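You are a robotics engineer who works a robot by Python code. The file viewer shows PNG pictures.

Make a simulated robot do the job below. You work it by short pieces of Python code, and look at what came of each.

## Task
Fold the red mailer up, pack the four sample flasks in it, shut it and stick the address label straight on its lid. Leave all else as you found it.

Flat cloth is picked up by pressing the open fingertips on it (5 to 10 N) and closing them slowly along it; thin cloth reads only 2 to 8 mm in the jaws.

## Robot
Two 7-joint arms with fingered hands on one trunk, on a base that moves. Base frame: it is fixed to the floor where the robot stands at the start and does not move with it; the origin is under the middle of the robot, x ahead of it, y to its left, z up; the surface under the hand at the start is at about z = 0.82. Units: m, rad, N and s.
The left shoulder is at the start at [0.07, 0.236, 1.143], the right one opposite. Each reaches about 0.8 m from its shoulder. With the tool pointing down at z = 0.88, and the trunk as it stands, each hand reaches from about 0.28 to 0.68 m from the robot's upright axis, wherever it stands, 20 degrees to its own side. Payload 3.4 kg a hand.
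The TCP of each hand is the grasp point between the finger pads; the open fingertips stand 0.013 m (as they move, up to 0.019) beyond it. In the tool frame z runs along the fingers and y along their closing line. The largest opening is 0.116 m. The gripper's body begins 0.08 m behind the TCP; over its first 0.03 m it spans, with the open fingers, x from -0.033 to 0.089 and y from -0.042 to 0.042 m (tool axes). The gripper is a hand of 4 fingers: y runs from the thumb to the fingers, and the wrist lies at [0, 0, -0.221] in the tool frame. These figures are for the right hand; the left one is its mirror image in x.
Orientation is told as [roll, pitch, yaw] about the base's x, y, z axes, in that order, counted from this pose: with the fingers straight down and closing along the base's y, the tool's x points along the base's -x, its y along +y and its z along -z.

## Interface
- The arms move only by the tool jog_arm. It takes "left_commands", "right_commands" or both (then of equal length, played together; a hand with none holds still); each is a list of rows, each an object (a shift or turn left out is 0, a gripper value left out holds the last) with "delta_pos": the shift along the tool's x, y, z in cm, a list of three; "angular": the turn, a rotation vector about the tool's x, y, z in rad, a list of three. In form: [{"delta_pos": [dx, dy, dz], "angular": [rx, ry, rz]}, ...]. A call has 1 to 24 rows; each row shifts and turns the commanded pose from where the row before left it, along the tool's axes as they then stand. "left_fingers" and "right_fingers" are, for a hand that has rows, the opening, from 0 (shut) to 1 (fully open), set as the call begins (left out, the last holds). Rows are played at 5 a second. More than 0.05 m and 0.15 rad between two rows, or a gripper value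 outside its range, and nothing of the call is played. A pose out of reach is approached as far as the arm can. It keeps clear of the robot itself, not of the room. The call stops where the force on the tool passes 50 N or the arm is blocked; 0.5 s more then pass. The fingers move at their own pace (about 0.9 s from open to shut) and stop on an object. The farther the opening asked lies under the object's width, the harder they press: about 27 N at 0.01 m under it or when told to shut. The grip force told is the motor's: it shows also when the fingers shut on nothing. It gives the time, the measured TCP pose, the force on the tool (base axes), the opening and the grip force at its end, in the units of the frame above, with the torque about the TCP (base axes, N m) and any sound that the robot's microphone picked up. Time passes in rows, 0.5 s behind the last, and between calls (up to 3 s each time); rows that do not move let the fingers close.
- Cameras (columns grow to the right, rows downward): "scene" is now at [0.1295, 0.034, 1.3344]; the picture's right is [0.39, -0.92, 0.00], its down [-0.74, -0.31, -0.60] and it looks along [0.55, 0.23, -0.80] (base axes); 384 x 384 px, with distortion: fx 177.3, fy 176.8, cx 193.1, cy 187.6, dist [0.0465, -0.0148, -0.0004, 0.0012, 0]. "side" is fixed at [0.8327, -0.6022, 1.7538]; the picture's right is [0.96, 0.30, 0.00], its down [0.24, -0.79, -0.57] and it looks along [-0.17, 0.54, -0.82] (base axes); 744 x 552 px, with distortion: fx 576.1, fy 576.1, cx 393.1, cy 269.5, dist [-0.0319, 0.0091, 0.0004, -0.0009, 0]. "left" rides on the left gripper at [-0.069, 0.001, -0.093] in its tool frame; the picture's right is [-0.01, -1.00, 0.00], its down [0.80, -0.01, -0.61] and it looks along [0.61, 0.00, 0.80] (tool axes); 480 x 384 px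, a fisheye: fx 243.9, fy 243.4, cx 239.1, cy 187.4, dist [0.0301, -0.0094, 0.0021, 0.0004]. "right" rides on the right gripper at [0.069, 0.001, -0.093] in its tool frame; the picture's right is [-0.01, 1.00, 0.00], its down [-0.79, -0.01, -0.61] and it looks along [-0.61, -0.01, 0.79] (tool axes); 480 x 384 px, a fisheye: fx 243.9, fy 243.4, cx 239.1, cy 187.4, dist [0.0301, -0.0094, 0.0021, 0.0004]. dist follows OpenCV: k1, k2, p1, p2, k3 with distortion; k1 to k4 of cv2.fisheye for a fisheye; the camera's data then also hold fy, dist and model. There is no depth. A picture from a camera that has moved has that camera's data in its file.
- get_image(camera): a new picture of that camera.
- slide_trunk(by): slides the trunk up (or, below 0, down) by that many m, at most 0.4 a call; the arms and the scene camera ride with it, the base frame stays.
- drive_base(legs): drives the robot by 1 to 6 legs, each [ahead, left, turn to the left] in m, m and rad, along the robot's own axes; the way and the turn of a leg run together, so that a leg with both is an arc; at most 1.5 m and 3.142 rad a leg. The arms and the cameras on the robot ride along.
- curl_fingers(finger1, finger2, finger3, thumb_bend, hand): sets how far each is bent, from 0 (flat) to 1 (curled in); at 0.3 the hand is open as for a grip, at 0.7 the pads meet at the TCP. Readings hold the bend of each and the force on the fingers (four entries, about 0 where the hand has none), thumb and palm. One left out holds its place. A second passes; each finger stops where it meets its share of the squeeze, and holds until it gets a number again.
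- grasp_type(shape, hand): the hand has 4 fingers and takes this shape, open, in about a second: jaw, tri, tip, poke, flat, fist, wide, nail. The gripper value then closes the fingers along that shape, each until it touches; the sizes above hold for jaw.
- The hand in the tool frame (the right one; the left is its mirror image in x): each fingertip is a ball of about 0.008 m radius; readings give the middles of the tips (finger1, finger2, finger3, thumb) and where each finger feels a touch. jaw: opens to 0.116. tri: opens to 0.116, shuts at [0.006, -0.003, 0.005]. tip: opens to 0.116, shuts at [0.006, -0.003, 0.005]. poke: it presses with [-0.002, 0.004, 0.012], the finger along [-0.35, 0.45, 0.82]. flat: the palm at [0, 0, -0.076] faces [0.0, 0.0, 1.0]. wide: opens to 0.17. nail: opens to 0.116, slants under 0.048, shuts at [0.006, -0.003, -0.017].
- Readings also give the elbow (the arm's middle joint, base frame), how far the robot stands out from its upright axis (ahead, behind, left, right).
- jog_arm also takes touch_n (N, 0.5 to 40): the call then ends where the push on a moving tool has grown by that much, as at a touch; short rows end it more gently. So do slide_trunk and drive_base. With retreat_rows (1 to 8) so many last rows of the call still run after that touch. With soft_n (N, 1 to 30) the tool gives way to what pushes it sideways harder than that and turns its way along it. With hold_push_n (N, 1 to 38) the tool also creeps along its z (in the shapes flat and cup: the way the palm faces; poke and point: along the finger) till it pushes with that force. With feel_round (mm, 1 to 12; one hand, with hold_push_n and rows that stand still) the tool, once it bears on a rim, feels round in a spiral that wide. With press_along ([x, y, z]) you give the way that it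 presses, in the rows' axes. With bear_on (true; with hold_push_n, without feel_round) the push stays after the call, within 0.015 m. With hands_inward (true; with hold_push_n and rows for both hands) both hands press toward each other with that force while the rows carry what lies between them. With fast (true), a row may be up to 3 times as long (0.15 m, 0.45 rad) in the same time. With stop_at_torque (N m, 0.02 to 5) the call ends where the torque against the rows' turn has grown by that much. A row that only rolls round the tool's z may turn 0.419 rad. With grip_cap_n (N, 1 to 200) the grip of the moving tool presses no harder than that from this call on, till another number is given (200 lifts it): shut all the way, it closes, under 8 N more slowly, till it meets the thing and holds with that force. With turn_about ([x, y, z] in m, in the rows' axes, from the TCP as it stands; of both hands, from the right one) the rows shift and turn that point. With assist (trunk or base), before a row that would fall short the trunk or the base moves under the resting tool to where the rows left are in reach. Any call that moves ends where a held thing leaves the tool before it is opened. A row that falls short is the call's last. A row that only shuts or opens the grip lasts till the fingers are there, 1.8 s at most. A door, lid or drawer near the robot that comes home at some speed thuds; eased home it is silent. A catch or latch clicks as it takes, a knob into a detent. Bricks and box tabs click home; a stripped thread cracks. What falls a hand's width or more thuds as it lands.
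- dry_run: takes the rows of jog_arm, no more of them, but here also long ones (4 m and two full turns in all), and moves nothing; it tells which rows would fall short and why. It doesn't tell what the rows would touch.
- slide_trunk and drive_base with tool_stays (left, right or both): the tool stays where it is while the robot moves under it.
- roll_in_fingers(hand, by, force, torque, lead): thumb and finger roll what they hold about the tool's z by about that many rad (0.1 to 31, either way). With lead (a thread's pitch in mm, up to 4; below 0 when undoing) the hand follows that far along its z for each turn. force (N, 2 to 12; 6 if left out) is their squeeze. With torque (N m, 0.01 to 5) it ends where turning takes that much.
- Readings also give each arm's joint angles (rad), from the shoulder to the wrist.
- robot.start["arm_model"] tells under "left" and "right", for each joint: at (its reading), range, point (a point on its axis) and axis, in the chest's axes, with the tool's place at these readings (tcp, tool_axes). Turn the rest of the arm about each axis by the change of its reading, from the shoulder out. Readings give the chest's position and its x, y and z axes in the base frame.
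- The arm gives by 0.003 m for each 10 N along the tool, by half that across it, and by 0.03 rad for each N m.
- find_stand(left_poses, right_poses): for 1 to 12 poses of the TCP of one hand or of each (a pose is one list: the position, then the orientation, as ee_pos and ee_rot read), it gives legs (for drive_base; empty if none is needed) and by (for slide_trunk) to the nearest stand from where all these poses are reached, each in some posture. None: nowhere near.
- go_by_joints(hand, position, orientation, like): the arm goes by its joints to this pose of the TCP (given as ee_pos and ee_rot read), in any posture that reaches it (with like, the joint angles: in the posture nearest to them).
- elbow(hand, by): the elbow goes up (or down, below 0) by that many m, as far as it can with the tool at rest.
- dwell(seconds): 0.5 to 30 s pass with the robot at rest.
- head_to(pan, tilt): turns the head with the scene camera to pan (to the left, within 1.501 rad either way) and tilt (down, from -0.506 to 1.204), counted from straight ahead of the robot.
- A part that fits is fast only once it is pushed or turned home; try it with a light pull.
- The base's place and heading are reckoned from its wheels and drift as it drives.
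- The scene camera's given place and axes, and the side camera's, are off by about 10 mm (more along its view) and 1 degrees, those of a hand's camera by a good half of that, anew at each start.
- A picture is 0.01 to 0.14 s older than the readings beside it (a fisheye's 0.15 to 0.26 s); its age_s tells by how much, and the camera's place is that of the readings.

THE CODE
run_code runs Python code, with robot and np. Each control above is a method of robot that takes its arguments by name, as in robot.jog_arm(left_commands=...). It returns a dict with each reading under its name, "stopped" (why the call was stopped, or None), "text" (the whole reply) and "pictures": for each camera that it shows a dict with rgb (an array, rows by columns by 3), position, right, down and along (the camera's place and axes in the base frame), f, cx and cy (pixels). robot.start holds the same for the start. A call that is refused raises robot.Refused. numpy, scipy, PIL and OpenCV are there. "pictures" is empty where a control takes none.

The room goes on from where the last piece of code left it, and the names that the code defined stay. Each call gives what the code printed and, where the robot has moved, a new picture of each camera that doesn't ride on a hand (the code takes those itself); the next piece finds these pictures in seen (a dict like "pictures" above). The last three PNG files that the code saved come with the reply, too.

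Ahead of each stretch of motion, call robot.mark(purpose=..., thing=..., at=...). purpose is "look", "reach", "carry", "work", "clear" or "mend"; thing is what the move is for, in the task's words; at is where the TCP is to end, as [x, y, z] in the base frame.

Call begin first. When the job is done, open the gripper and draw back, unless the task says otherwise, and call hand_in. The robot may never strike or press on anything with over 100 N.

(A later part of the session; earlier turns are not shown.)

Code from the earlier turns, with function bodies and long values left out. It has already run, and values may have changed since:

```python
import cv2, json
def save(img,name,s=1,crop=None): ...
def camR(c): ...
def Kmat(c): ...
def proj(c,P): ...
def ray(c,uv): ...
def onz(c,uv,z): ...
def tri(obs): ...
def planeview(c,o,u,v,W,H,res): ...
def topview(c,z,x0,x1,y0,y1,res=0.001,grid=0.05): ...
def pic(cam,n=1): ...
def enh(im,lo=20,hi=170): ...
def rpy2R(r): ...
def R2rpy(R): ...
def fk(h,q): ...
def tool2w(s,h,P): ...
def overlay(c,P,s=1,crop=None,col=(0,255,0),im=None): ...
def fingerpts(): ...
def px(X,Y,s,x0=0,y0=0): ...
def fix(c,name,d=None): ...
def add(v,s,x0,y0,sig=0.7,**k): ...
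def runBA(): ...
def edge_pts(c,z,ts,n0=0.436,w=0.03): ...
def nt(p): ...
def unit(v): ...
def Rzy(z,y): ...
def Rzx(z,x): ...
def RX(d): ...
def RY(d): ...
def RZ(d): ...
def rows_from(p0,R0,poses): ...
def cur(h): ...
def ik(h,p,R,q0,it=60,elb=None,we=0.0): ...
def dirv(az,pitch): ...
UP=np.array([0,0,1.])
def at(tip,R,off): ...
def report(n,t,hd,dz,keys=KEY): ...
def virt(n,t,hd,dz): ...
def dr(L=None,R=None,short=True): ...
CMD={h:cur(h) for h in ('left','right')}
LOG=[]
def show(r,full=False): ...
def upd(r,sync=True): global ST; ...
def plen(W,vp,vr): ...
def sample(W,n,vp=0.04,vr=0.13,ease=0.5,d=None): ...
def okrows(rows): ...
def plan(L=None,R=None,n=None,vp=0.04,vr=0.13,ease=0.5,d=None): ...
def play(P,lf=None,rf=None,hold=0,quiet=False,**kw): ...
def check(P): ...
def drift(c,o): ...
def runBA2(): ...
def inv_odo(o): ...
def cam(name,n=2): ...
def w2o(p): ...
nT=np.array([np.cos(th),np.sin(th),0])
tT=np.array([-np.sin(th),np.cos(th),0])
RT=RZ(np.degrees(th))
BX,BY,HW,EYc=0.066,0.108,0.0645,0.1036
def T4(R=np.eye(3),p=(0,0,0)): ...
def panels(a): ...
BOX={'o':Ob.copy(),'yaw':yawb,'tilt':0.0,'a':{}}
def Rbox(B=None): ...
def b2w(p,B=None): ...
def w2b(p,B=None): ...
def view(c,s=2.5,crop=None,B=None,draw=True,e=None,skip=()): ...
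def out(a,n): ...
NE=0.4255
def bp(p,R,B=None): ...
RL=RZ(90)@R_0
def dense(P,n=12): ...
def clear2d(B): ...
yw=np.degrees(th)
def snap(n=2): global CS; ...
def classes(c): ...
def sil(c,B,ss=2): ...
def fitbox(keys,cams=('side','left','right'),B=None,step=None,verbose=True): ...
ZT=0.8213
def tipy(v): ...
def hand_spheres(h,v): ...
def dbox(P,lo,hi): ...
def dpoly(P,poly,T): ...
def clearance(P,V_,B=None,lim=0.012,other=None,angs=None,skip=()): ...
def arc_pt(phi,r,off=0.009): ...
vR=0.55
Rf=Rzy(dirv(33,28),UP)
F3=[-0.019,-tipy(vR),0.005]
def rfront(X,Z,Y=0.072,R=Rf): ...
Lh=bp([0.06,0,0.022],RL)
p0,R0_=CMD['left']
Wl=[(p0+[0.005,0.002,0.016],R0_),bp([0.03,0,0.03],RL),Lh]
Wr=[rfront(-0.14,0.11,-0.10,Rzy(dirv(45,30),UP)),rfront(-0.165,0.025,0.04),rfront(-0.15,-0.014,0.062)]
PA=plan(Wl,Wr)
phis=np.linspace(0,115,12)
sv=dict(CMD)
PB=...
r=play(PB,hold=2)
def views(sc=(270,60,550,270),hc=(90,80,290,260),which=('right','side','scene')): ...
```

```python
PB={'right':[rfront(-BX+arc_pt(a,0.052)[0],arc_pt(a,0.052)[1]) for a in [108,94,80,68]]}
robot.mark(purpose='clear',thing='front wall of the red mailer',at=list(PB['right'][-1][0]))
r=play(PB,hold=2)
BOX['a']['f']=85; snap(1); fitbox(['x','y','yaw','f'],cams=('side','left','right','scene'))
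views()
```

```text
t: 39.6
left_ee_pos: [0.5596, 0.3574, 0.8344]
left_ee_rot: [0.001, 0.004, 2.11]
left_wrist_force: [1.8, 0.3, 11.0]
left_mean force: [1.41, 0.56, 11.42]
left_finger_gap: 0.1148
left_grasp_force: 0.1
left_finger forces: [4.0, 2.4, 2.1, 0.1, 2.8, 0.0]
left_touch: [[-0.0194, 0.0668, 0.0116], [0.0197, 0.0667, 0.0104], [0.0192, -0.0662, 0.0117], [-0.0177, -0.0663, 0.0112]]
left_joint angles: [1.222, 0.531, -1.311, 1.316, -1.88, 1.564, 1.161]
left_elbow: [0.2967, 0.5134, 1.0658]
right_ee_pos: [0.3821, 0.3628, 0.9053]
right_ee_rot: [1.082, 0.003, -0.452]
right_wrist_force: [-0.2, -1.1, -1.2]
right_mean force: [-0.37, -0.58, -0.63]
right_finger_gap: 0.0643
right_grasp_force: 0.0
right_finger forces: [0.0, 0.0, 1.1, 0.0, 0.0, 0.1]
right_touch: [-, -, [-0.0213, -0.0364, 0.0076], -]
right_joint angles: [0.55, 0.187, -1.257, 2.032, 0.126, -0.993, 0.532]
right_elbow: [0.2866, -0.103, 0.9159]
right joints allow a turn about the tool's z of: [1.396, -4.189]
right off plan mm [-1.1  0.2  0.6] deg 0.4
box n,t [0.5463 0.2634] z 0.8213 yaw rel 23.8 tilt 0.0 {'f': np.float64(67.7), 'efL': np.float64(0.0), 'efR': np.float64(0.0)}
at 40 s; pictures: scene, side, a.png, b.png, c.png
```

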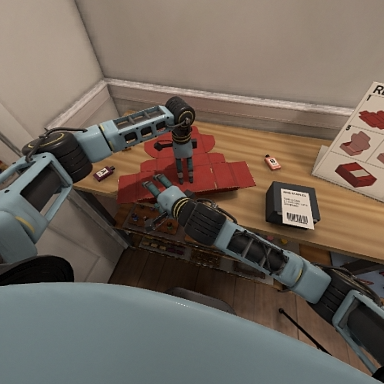

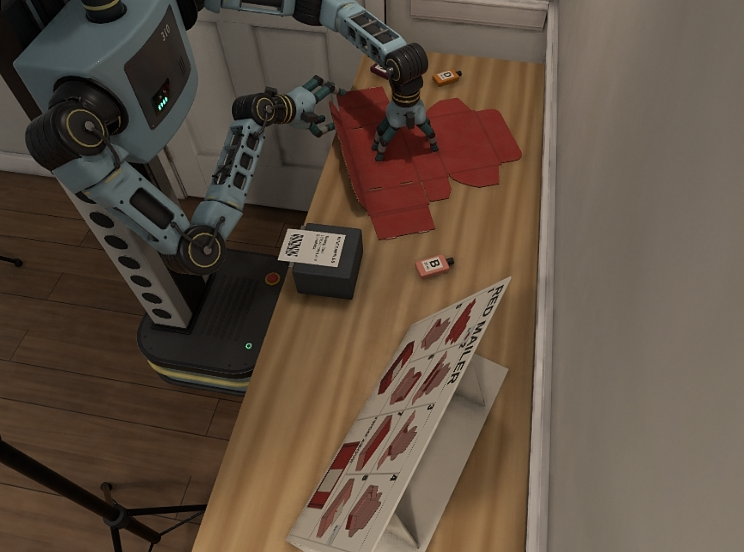

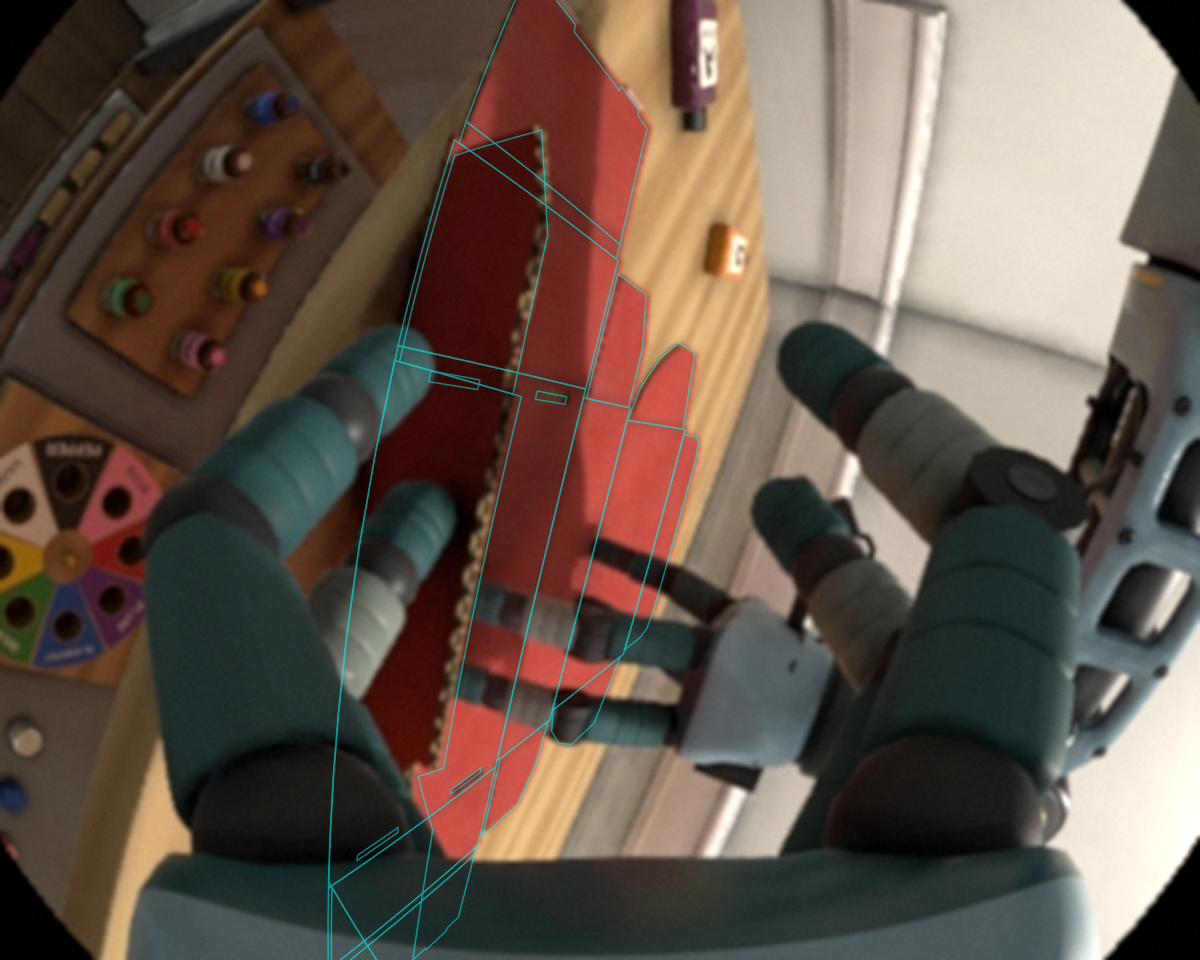

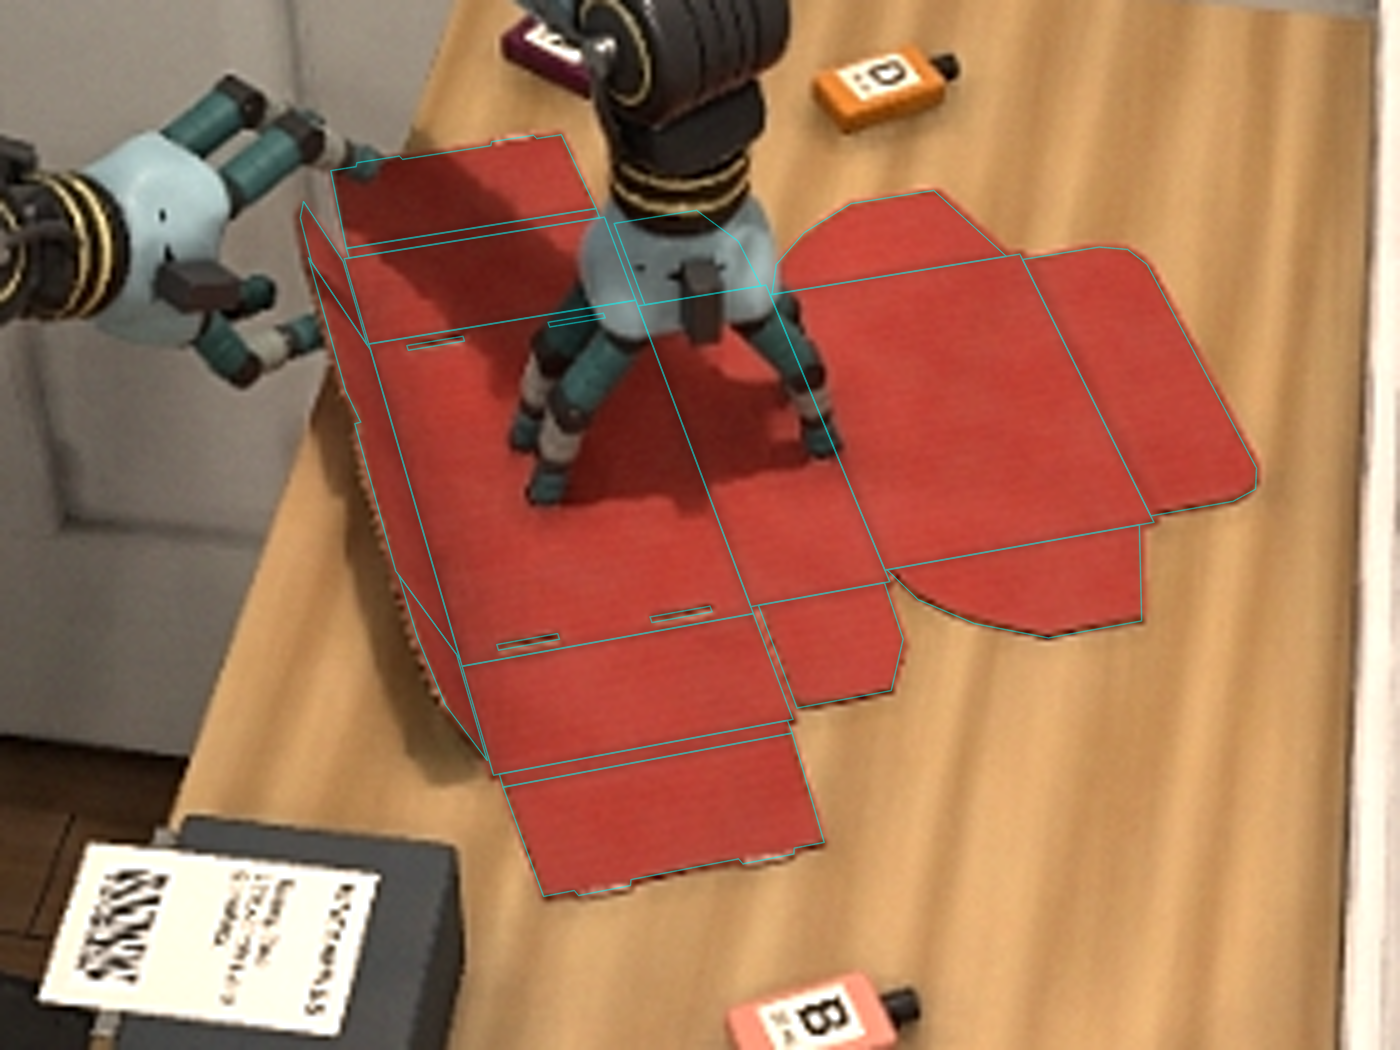

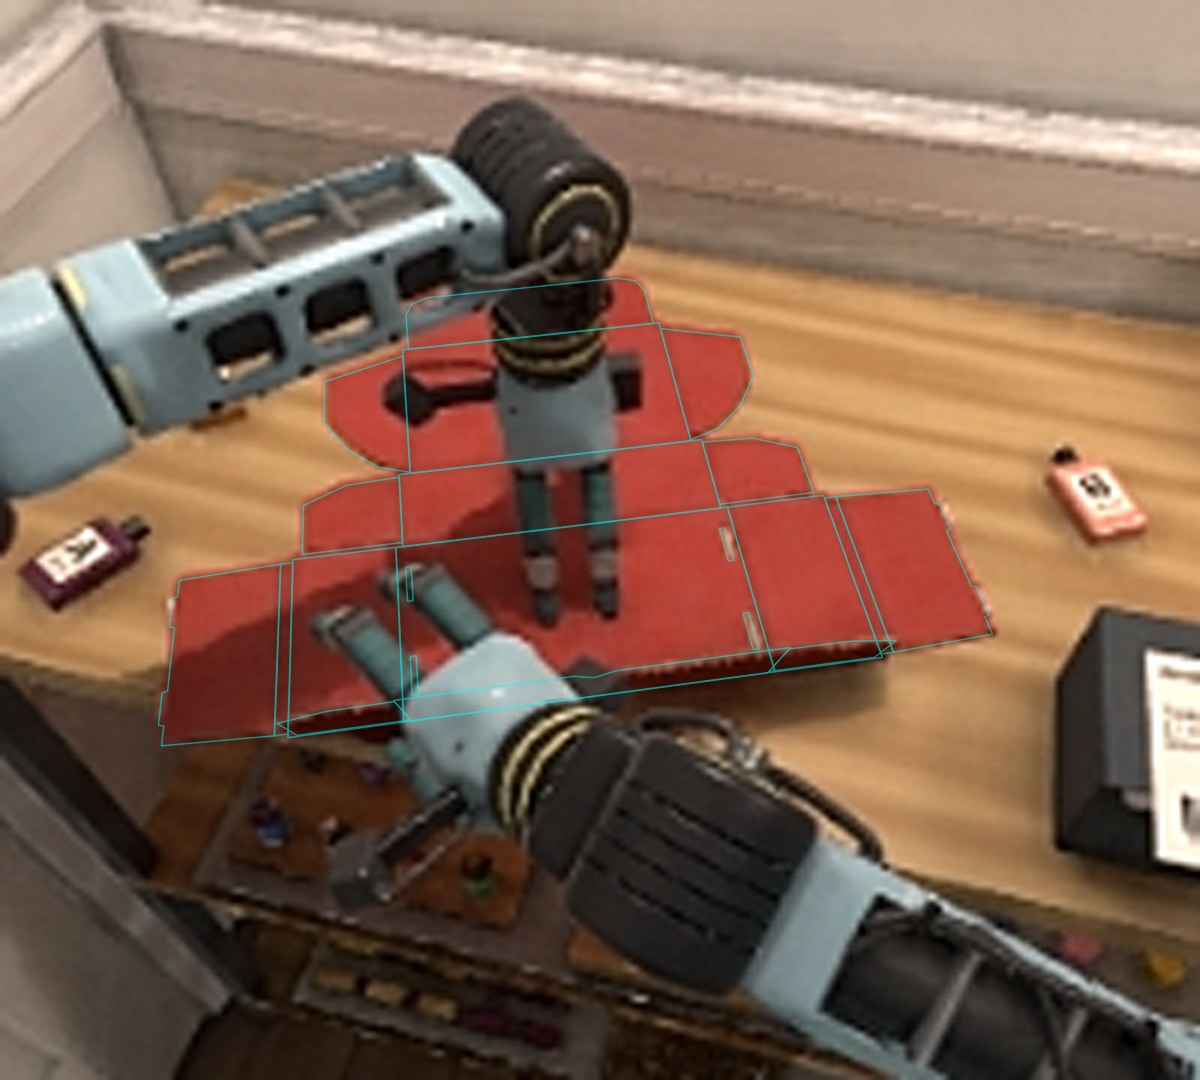

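```python
PB={'right':[rfront(-BX+arc_pt(a,0.052)[0],arc_pt(a,0.052)[1]) for a in [60,50,42]]}
robot.mark(purpose='clear',thing='front wall of the red mailer',at=list(PB['right'][-1][0]))
r=play(PB,hold=2,quiet=True); print(r['right_finger forces'],r.get('right_touch'),r['right_mean force'])
BOX['a']['f']=55; snap(1); fitbox(['f'],cams=('side','left','right','scene'))
views()
```

```text
[0.0, 0.0, 0.0, 0.1, 0.1, 0.0] None [-0.07, -0.32, -0.18]
box n,t [0.5463 0.2634] z 0.8213 yaw rel 23.8 tilt 0.0 {'f': np.float64(58.4), 'efL': np.float64(0.0), 'efR': np.float64(0.0)}
at 41 s; pictures: scene, side, a.png, b.png, c.png
```

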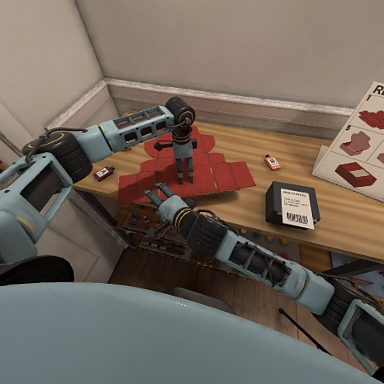

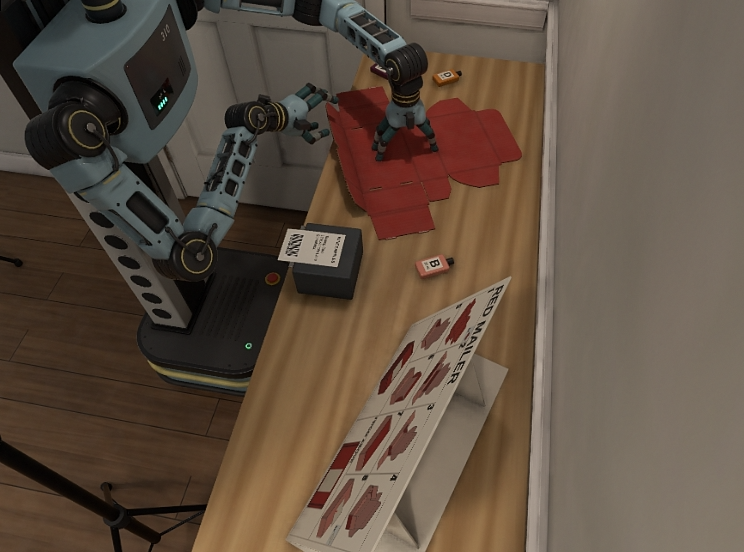

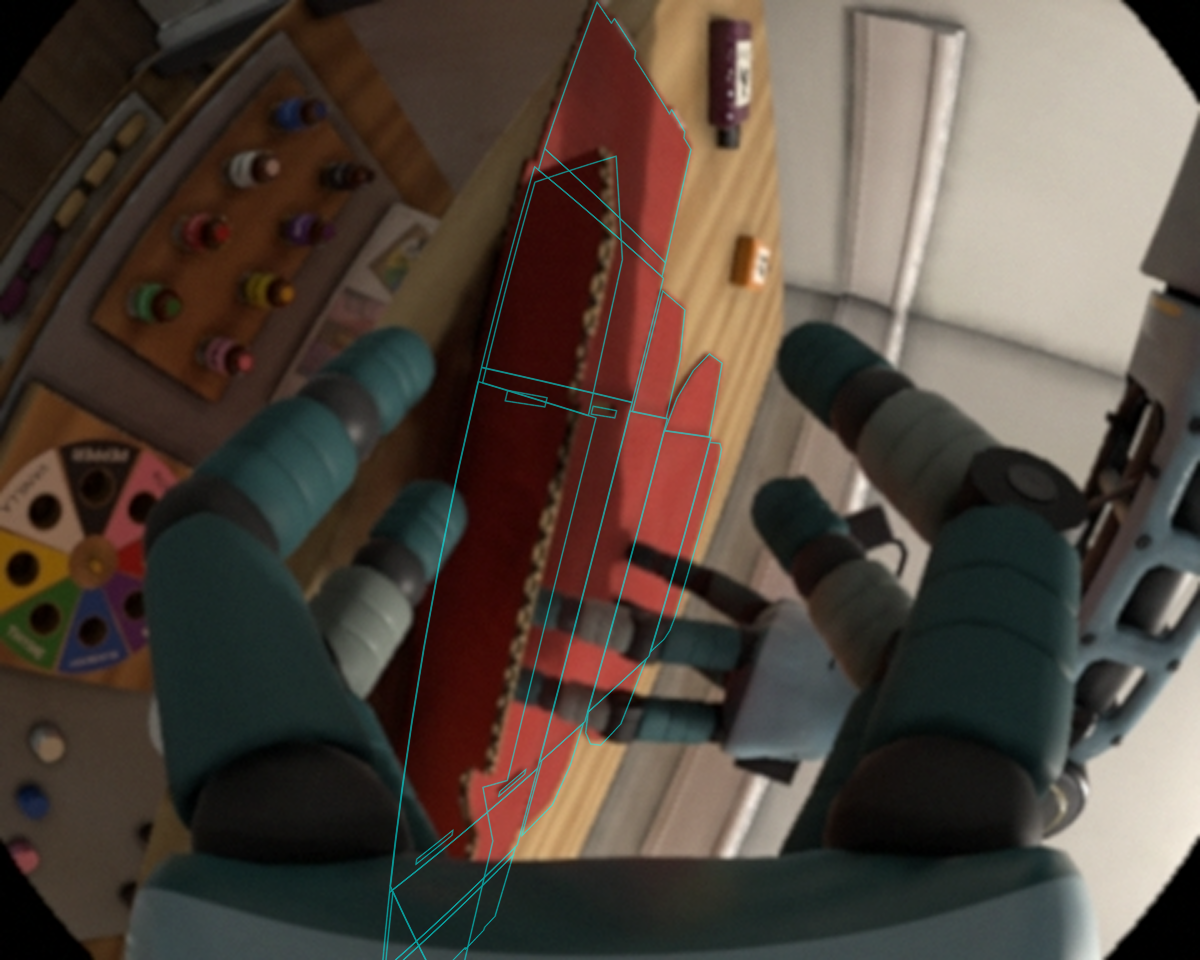

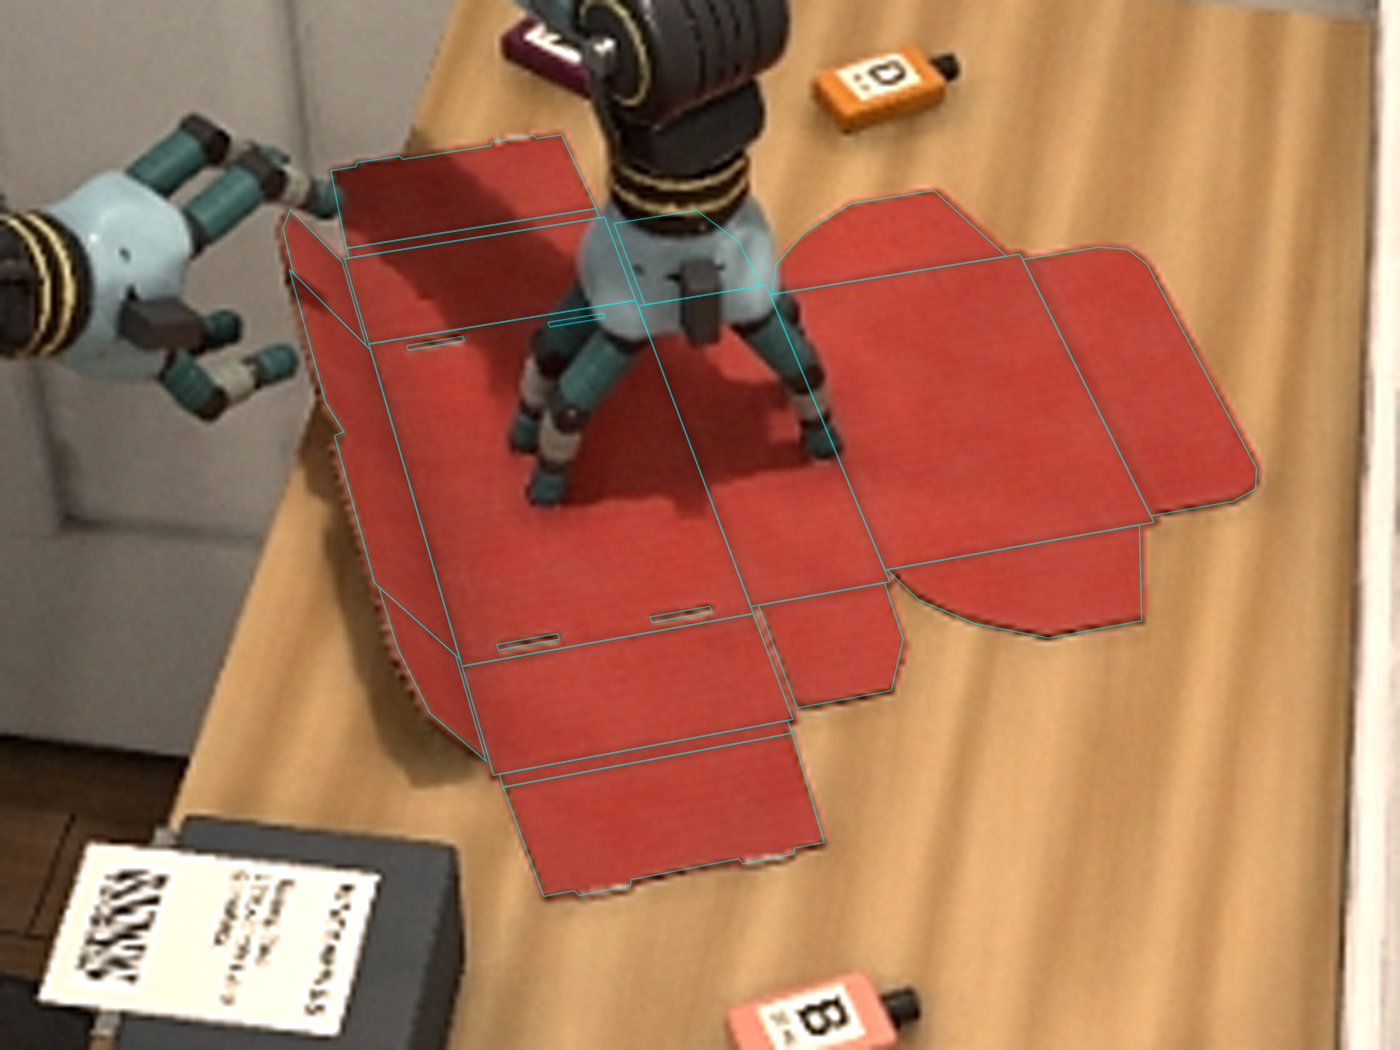

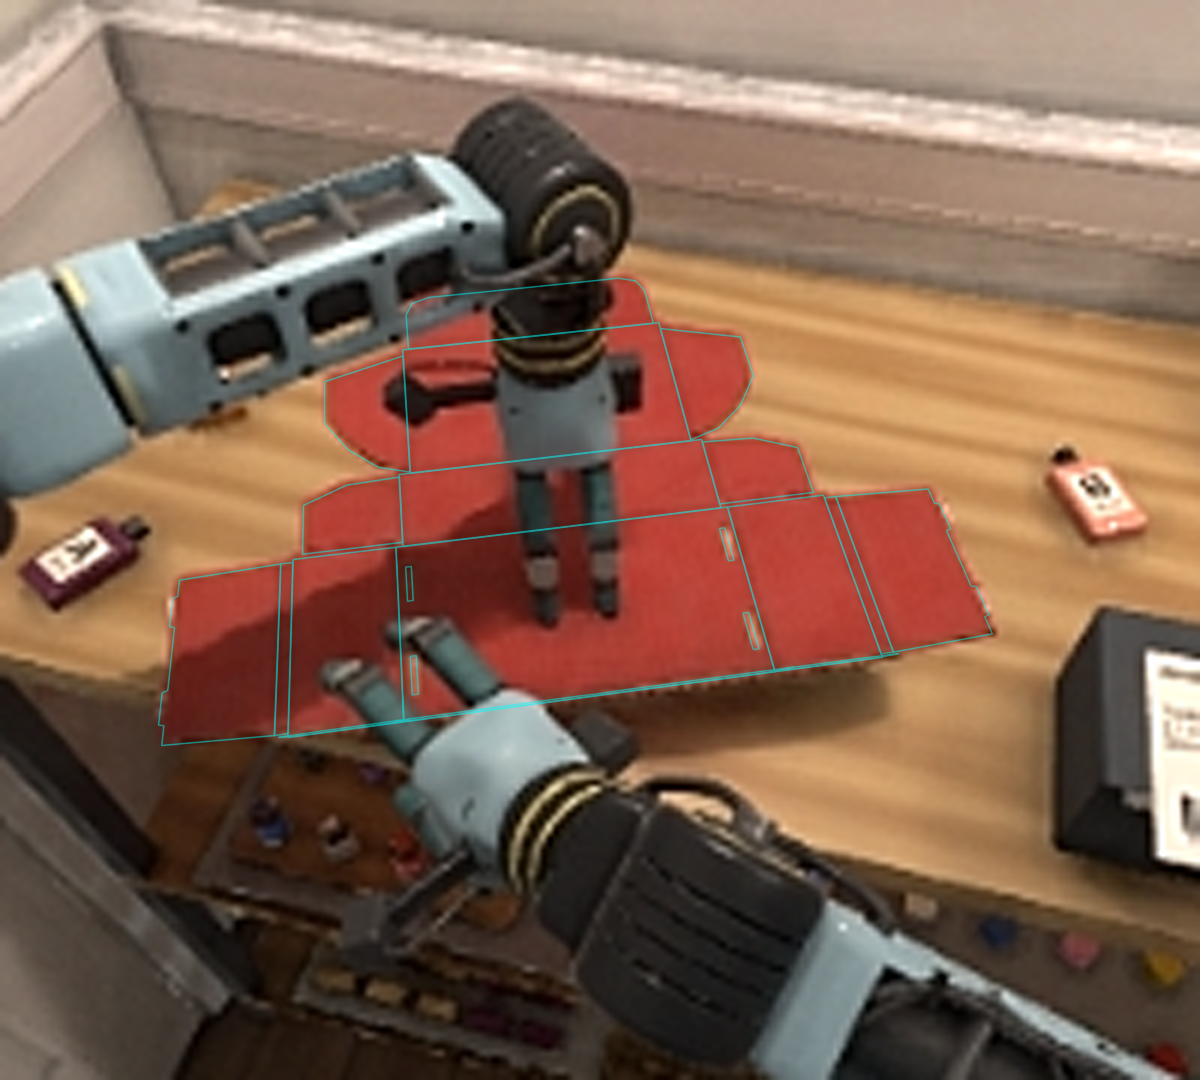

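```python
BOX['a']['f']=54
def hinge_torque(r,h,i,o,ax):
    tp=tool2w(r,h,r[h+'_touch'][i]); return w2b(tp)
p0,R0_=CMD['left']
PA=plan([(p0+Rbox()@[0.004,0,0.005],R0_),bp([0.08,-0.008,0.019],RL),bp([0.086,-0.01,0.0122],RL)],[rfront(-BX+arc_pt(53,0.052)[0],arc_pt(53,0.052)[1])],n=6,ease=0.3)
sv=dict(CMD); CMD.update({h:PA[h][-1] for h in PA})
ph=[62,76,92,108,122,133,140,150,160,170]
PB={'right':[rfront(-BX+arc_pt(a,0.05)[0],arc_pt(a,0.05)[1]) for a in ph]}
clearance(PB,{'left':1.0,'right':vR},angs=[{'f':a} for a in ph]); CMD.update(sv); check(PB)
robot.mark(purpose='work',thing='front wall of the red mailer',at=list(PB['right'][6][0]))
r=play(PA,quiet=True); print(r['left_wrist_force'])
r=play({'right':PB['right'][:7]},hold=3)
print(r['right_touch'])
BOX['a']['f']=137; snap(1); fitbox(['x','y','yaw'],cams=('side','left','right','scene'))
views()
```

```text
{'r f:f-omid': (0.0019, 9), 'r f:f-otip': (-0.0, 9), 'hands': (0.0541, 9, 'cam', 'f+otip'), 'r f:f-ctip': (0.0036, 9), 'r efL:f-ctip': (0.0036, 9), 'r f:f-cmid': (0.0055, 9), 'r efL:f-cmid': (0.0061, 9), 'r table:f-cmid': (0.0112, 9), 'r table:f-ctip': (0.0105, 9), 'r table:f-omid': (0.0112, 9), 'r table:f-otip': (0.0105, 9), 'r base:f-cmid': (0.0092, 9), 'r base:f-ctip': (0.0085, 9), 'r base:f-omid': (0.0092, 9), 'r base:f-otip': (0.0085, 9), 'r oL:f-cmid': (0.0112, 9), 'r oL:f-ctip': (0.009, 9)}
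10 rows: every row is in reach
[-4.3, -0.1, 10.0]
t: 45.2
left_ee_pos: [0.5901, 0.3624, 0.8329]
left_ee_rot: [0.002, 0.002, 2.096]
left_wrist_force: [2.3, 1.8, 10.1]
left_mean force: [0.61, 0.91, 10.5]
left_finger_gap: 0.1153
left_grasp_force: 0.0
left_finger forces: [4.2, 1.8, 0.9, 0.1, 2.9, 0.1]
left_touch: [[-0.0192, 0.0655, 0.0111], [0.0195, 0.0657, 0.0109], [0.0181, -0.0674, 0.0114], [-0.0175, -0.0659, 0.0114]]
left_joint angles: [1.258, 0.433, -1.314, 1.108, -1.876, 1.55, 1.047]
left_elbow: [0.3108, 0.4889, 1.0721]
right_ee_pos: [0.4336, 0.3915, 0.8985]
right_ee_rot: [1.076, 0.005, -0.456]
right_wrist_force: [-3.8, -2.4, 1.0]
right_mean force: [-3.89, -1.89, 1.42]
right_finger_gap: 0.0636
right_grasp_force: 0.0
right_finger forces: [0.0, 0.1, 4.3, 0.0, 0.0, 0.0]
right_touch: [-, -, [-0.0236, -0.0443, 0.0129], -]
right_joint angles: [0.658, 0.099, -1.222, 1.796, 0.246, -0.888, 0.478]
right_elbow: [0.3076, -0.075, 0.9328]
right joints allow a turn about the tool's z of: [1.047, -4.189]
right off plan mm [-0.7 -1.9 -0.4] deg 0.5
[None, None, [-0.0236, -0.0443, 0.0129], None]
box n,t [0.5534 0.2641] z 0.8213 yaw rel 23.5 tilt 0.0 {'f': 137, 'efL': np.float64(0.0), 'efR': np.float64(0.0)}
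at 45 s; pictures: scene, side, a.png, b.png, c.png
```

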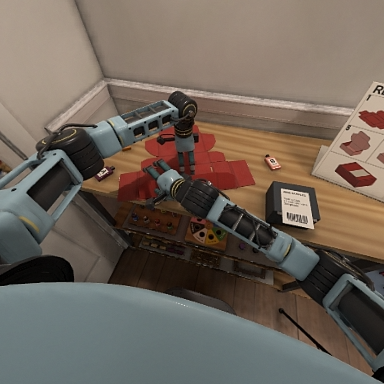

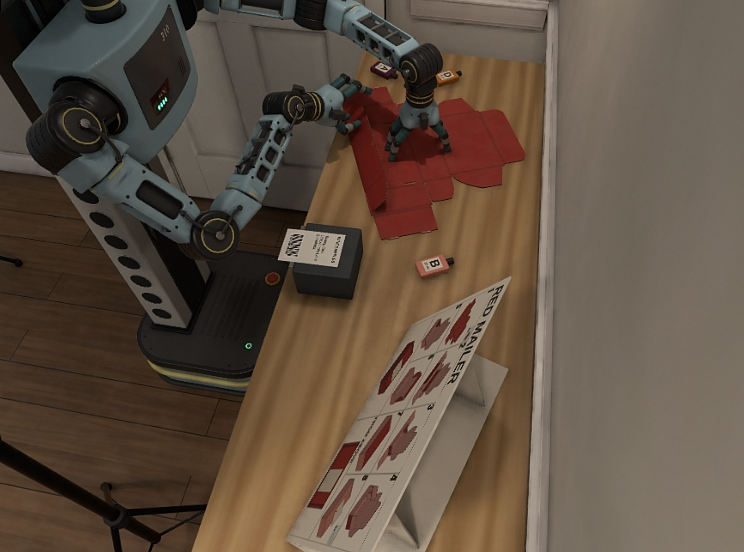

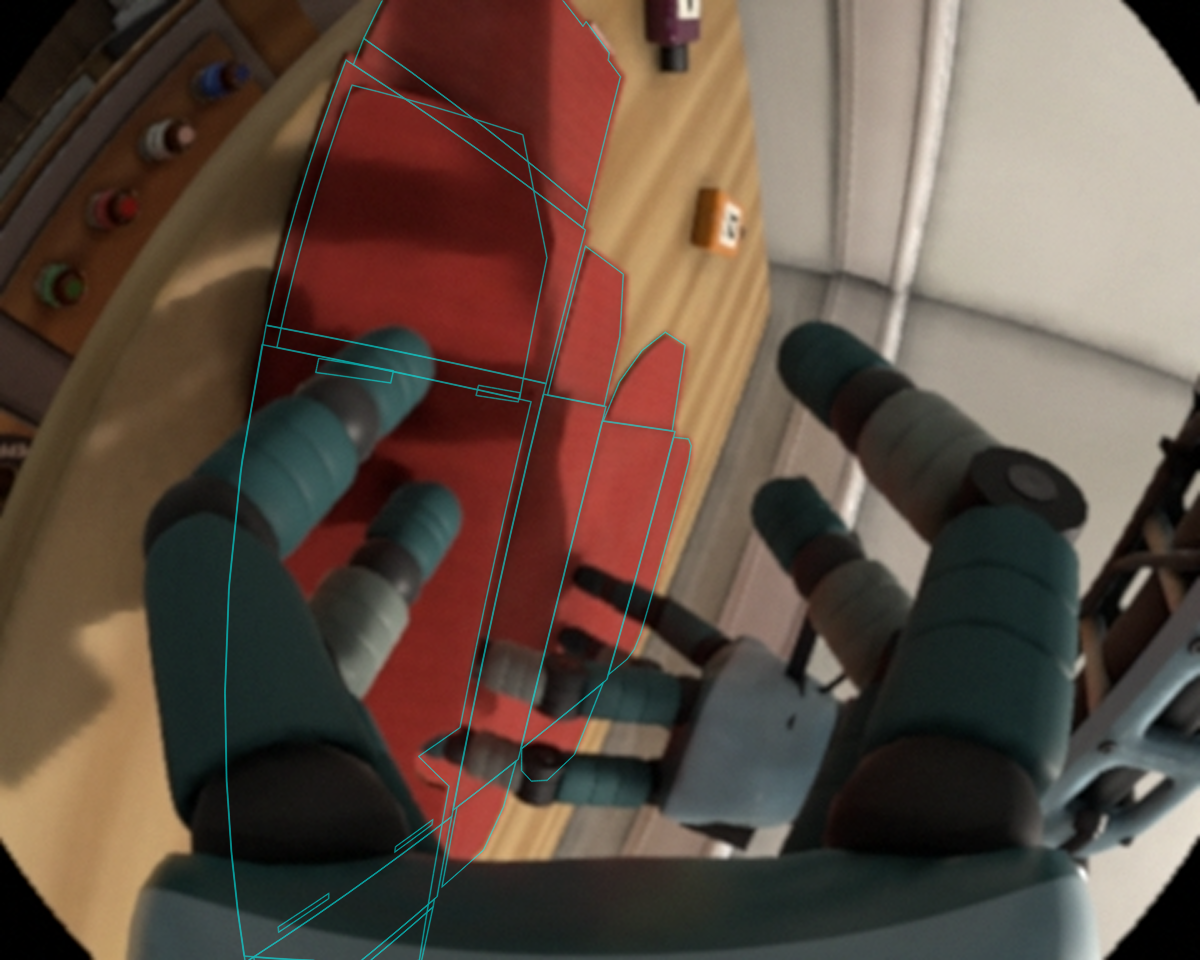

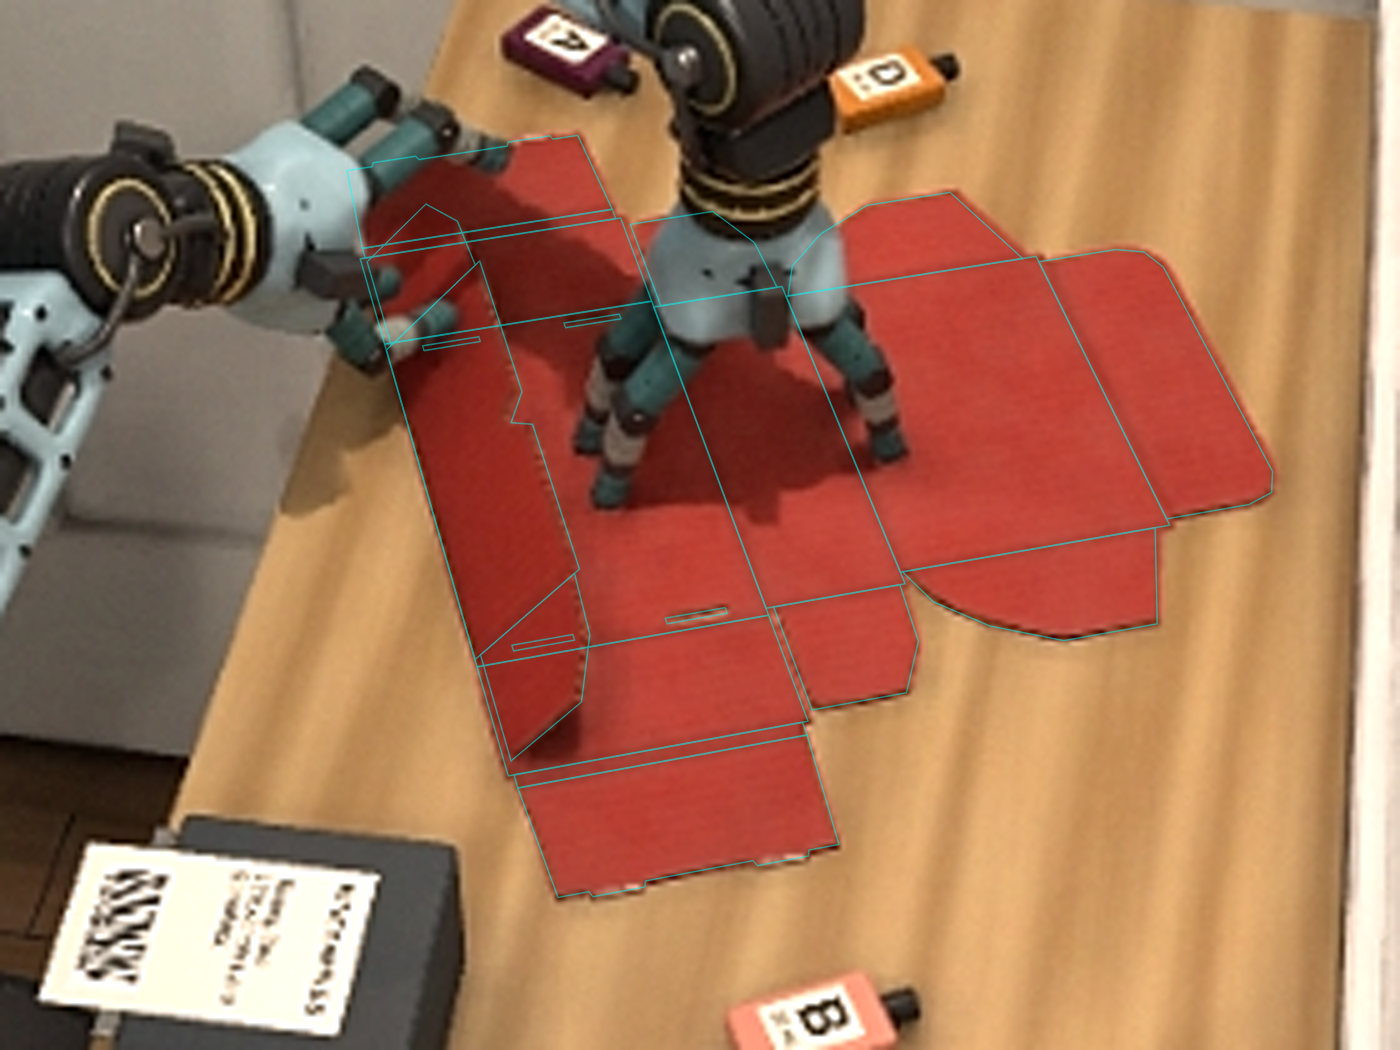

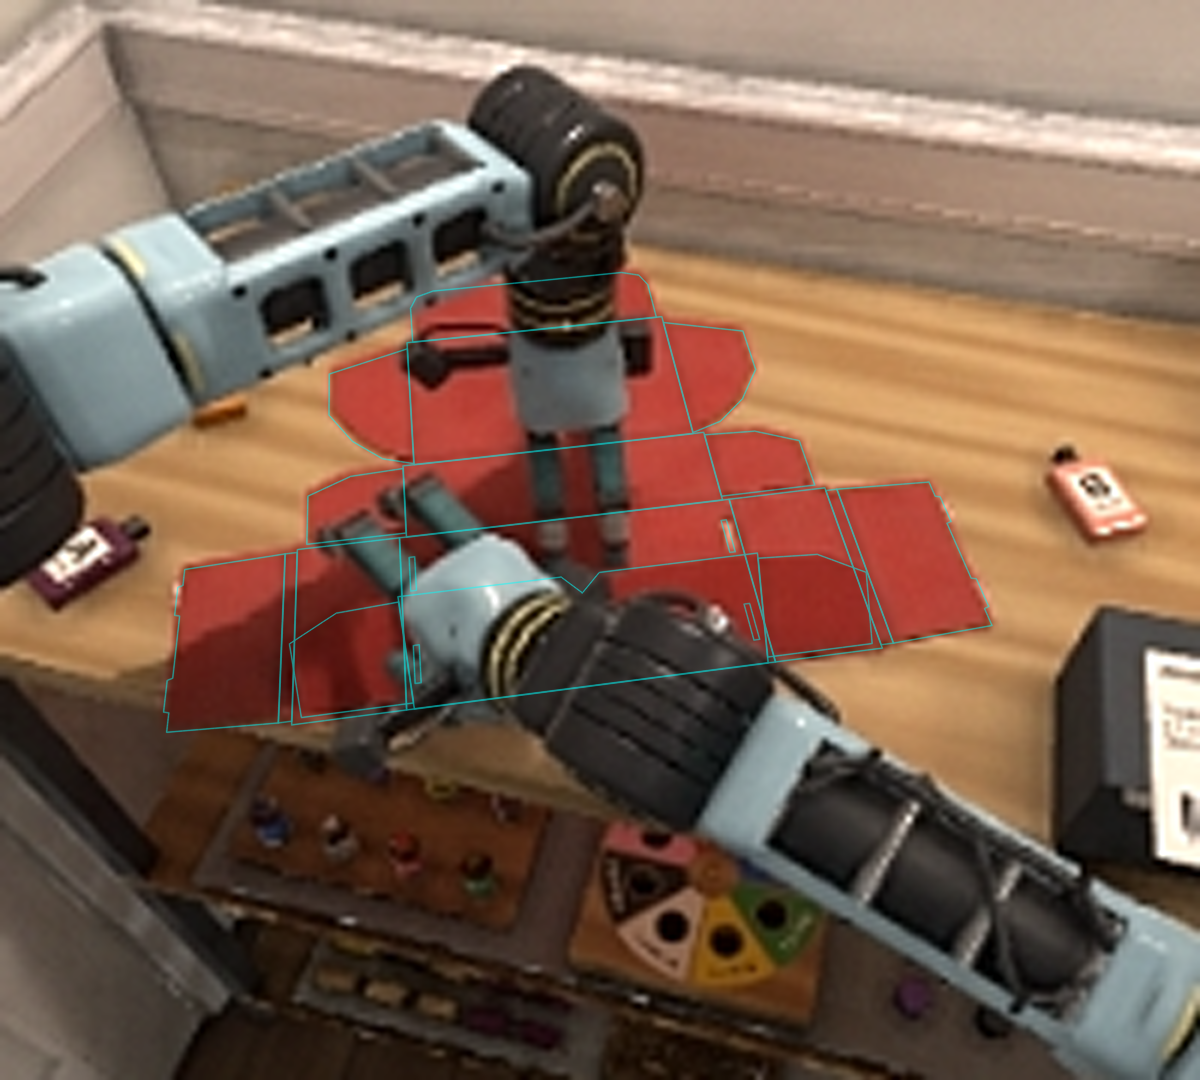

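```python
def crease(r,h,i,B,c0=(-BX,0,0.001)):
    tp=w2b(tool2w(r,h,r[h+'_touch'][i]),B)-c0; F=-(np.array(r[h+'_mean force'])-[0,-0.1,-0.2])@Rbox(B)
    print('r %.4f ang %.1f F'%(np.hypot(tp[0],tp[2]),np.degrees(np.arctan2(tp[2],-tp[0]))),F.round(2),'tau %.3f'%np.cross(tp,F)[1],'finger',r[h+'_finger forces'][i])
B1={'o':0.547*nT+0.2634*tT+[0,0,ZT],'yaw':yw+23.8,'a':{}}
for q in LOG:
    if q.get('right_touch') and 'right_mean force' in q: crease(q,'right',2,B1 if q['t']<42 else BOX)
```

```text
r 0.0528 ang 109.3 F [ 3.31  0.17 -1.4 ] tau 0.190 finger 3.5
r 0.0530 ang 63.1 F [0.56 0.22 0.43] tau 0.037 finger 1.1
r 0.0432 ang 134.2 F [ 4.26 -0.43 -1.62] tau 0.181 finger 4.3
at 45 s; pictures: none, as the robot has not moved
```

```python
PB={'right':[rfront(-BX+arc_pt(a,rr)[0],arc_pt(a,rr)[1]) for a,rr in [(141,0.046),(146,0.048),(148,0.049)]]}
robot.mark(purpose='work',thing='front wall of the red mailer',at=list(PB['right'][-1][0]))
r=play(PB,hold=2,quiet=True); crease(r,'right',2,BOX)
BOX['a']['f']=146; c=cam('side',2); out(view(c,6,(310,90,450,250),e=(0,150)),'c.png')
PB={'right':[rfront(-BX+arc_pt(a,0.05)[0],arc_pt(a,0.05)[1]) for a in [143,131,115,98,82,68]]}
robot.mark(purpose='clear',thing='front wall of the red mailer',at=list(PB['right'][-1][0]))
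r=play(PB)
BOX['a']['f']=89; snap(1); fitbox(['x','y','yaw'],cams=('side','left','right','scene'))
views(which=('right','side'))
```

```text
r 0.0505 ang 140.5 F [ 7.83 -0.9  -5.79] tau 0.477 finger 10.4
t: 48.7
left_ee_pos: [0.5906, 0.3629, 0.8333]
left_ee_rot: [0.0, 0.002, 2.1]
left_wrist_force: [2.3, 1.5, 10.8]
left_finger_gap: 0.1161
left_grasp_force: 0.1
left_finger forces: [3.8, 2.1, 2.5, 0.1, 2.5, 0.1]
left_touch: [[-0.0195, 0.0664, 0.0104], [0.0195, 0.0664, 0.0115], [0.0187, -0.0656, 0.0115], [-0.0187, -0.065, 0.0111]]
left_joint angles: [1.258, 0.435, -1.314, 1.114, -1.878, 1.55, 1.051]
left_elbow: [0.3102, 0.488, 1.0699]
right_ee_pos: [0.3891, 0.3659, 0.9032]
right_ee_rot: [1.082, -0.001, -0.464]
right_wrist_force: [-0.2, -0.8, 0.5]
right_finger_gap: 0.0639
right_grasp_force: 0.0
right_finger forces: [0.0, 0.0, 0.0, 0.0, 0.0, 0.0]
right_joint angles: [0.553, 0.176, -1.251, 2.007, 0.122, -0.986, 0.532]
right_elbow: [0.2892, -0.1023, 0.914]
right joints allow a turn about the tool's z of: [1.396, -4.189]
right off plan mm [-1.2  0.8  0.3] deg 0.1
box n,t [0.555  0.2656] z 0.8213 yaw rel 22.4 tilt 0.0 {'f': 89, 'efL': np.float64(0.0), 'efR': np.float64(0.0)}
at 49 s; pictures: scene, side, c.png, a.png, b.png
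```

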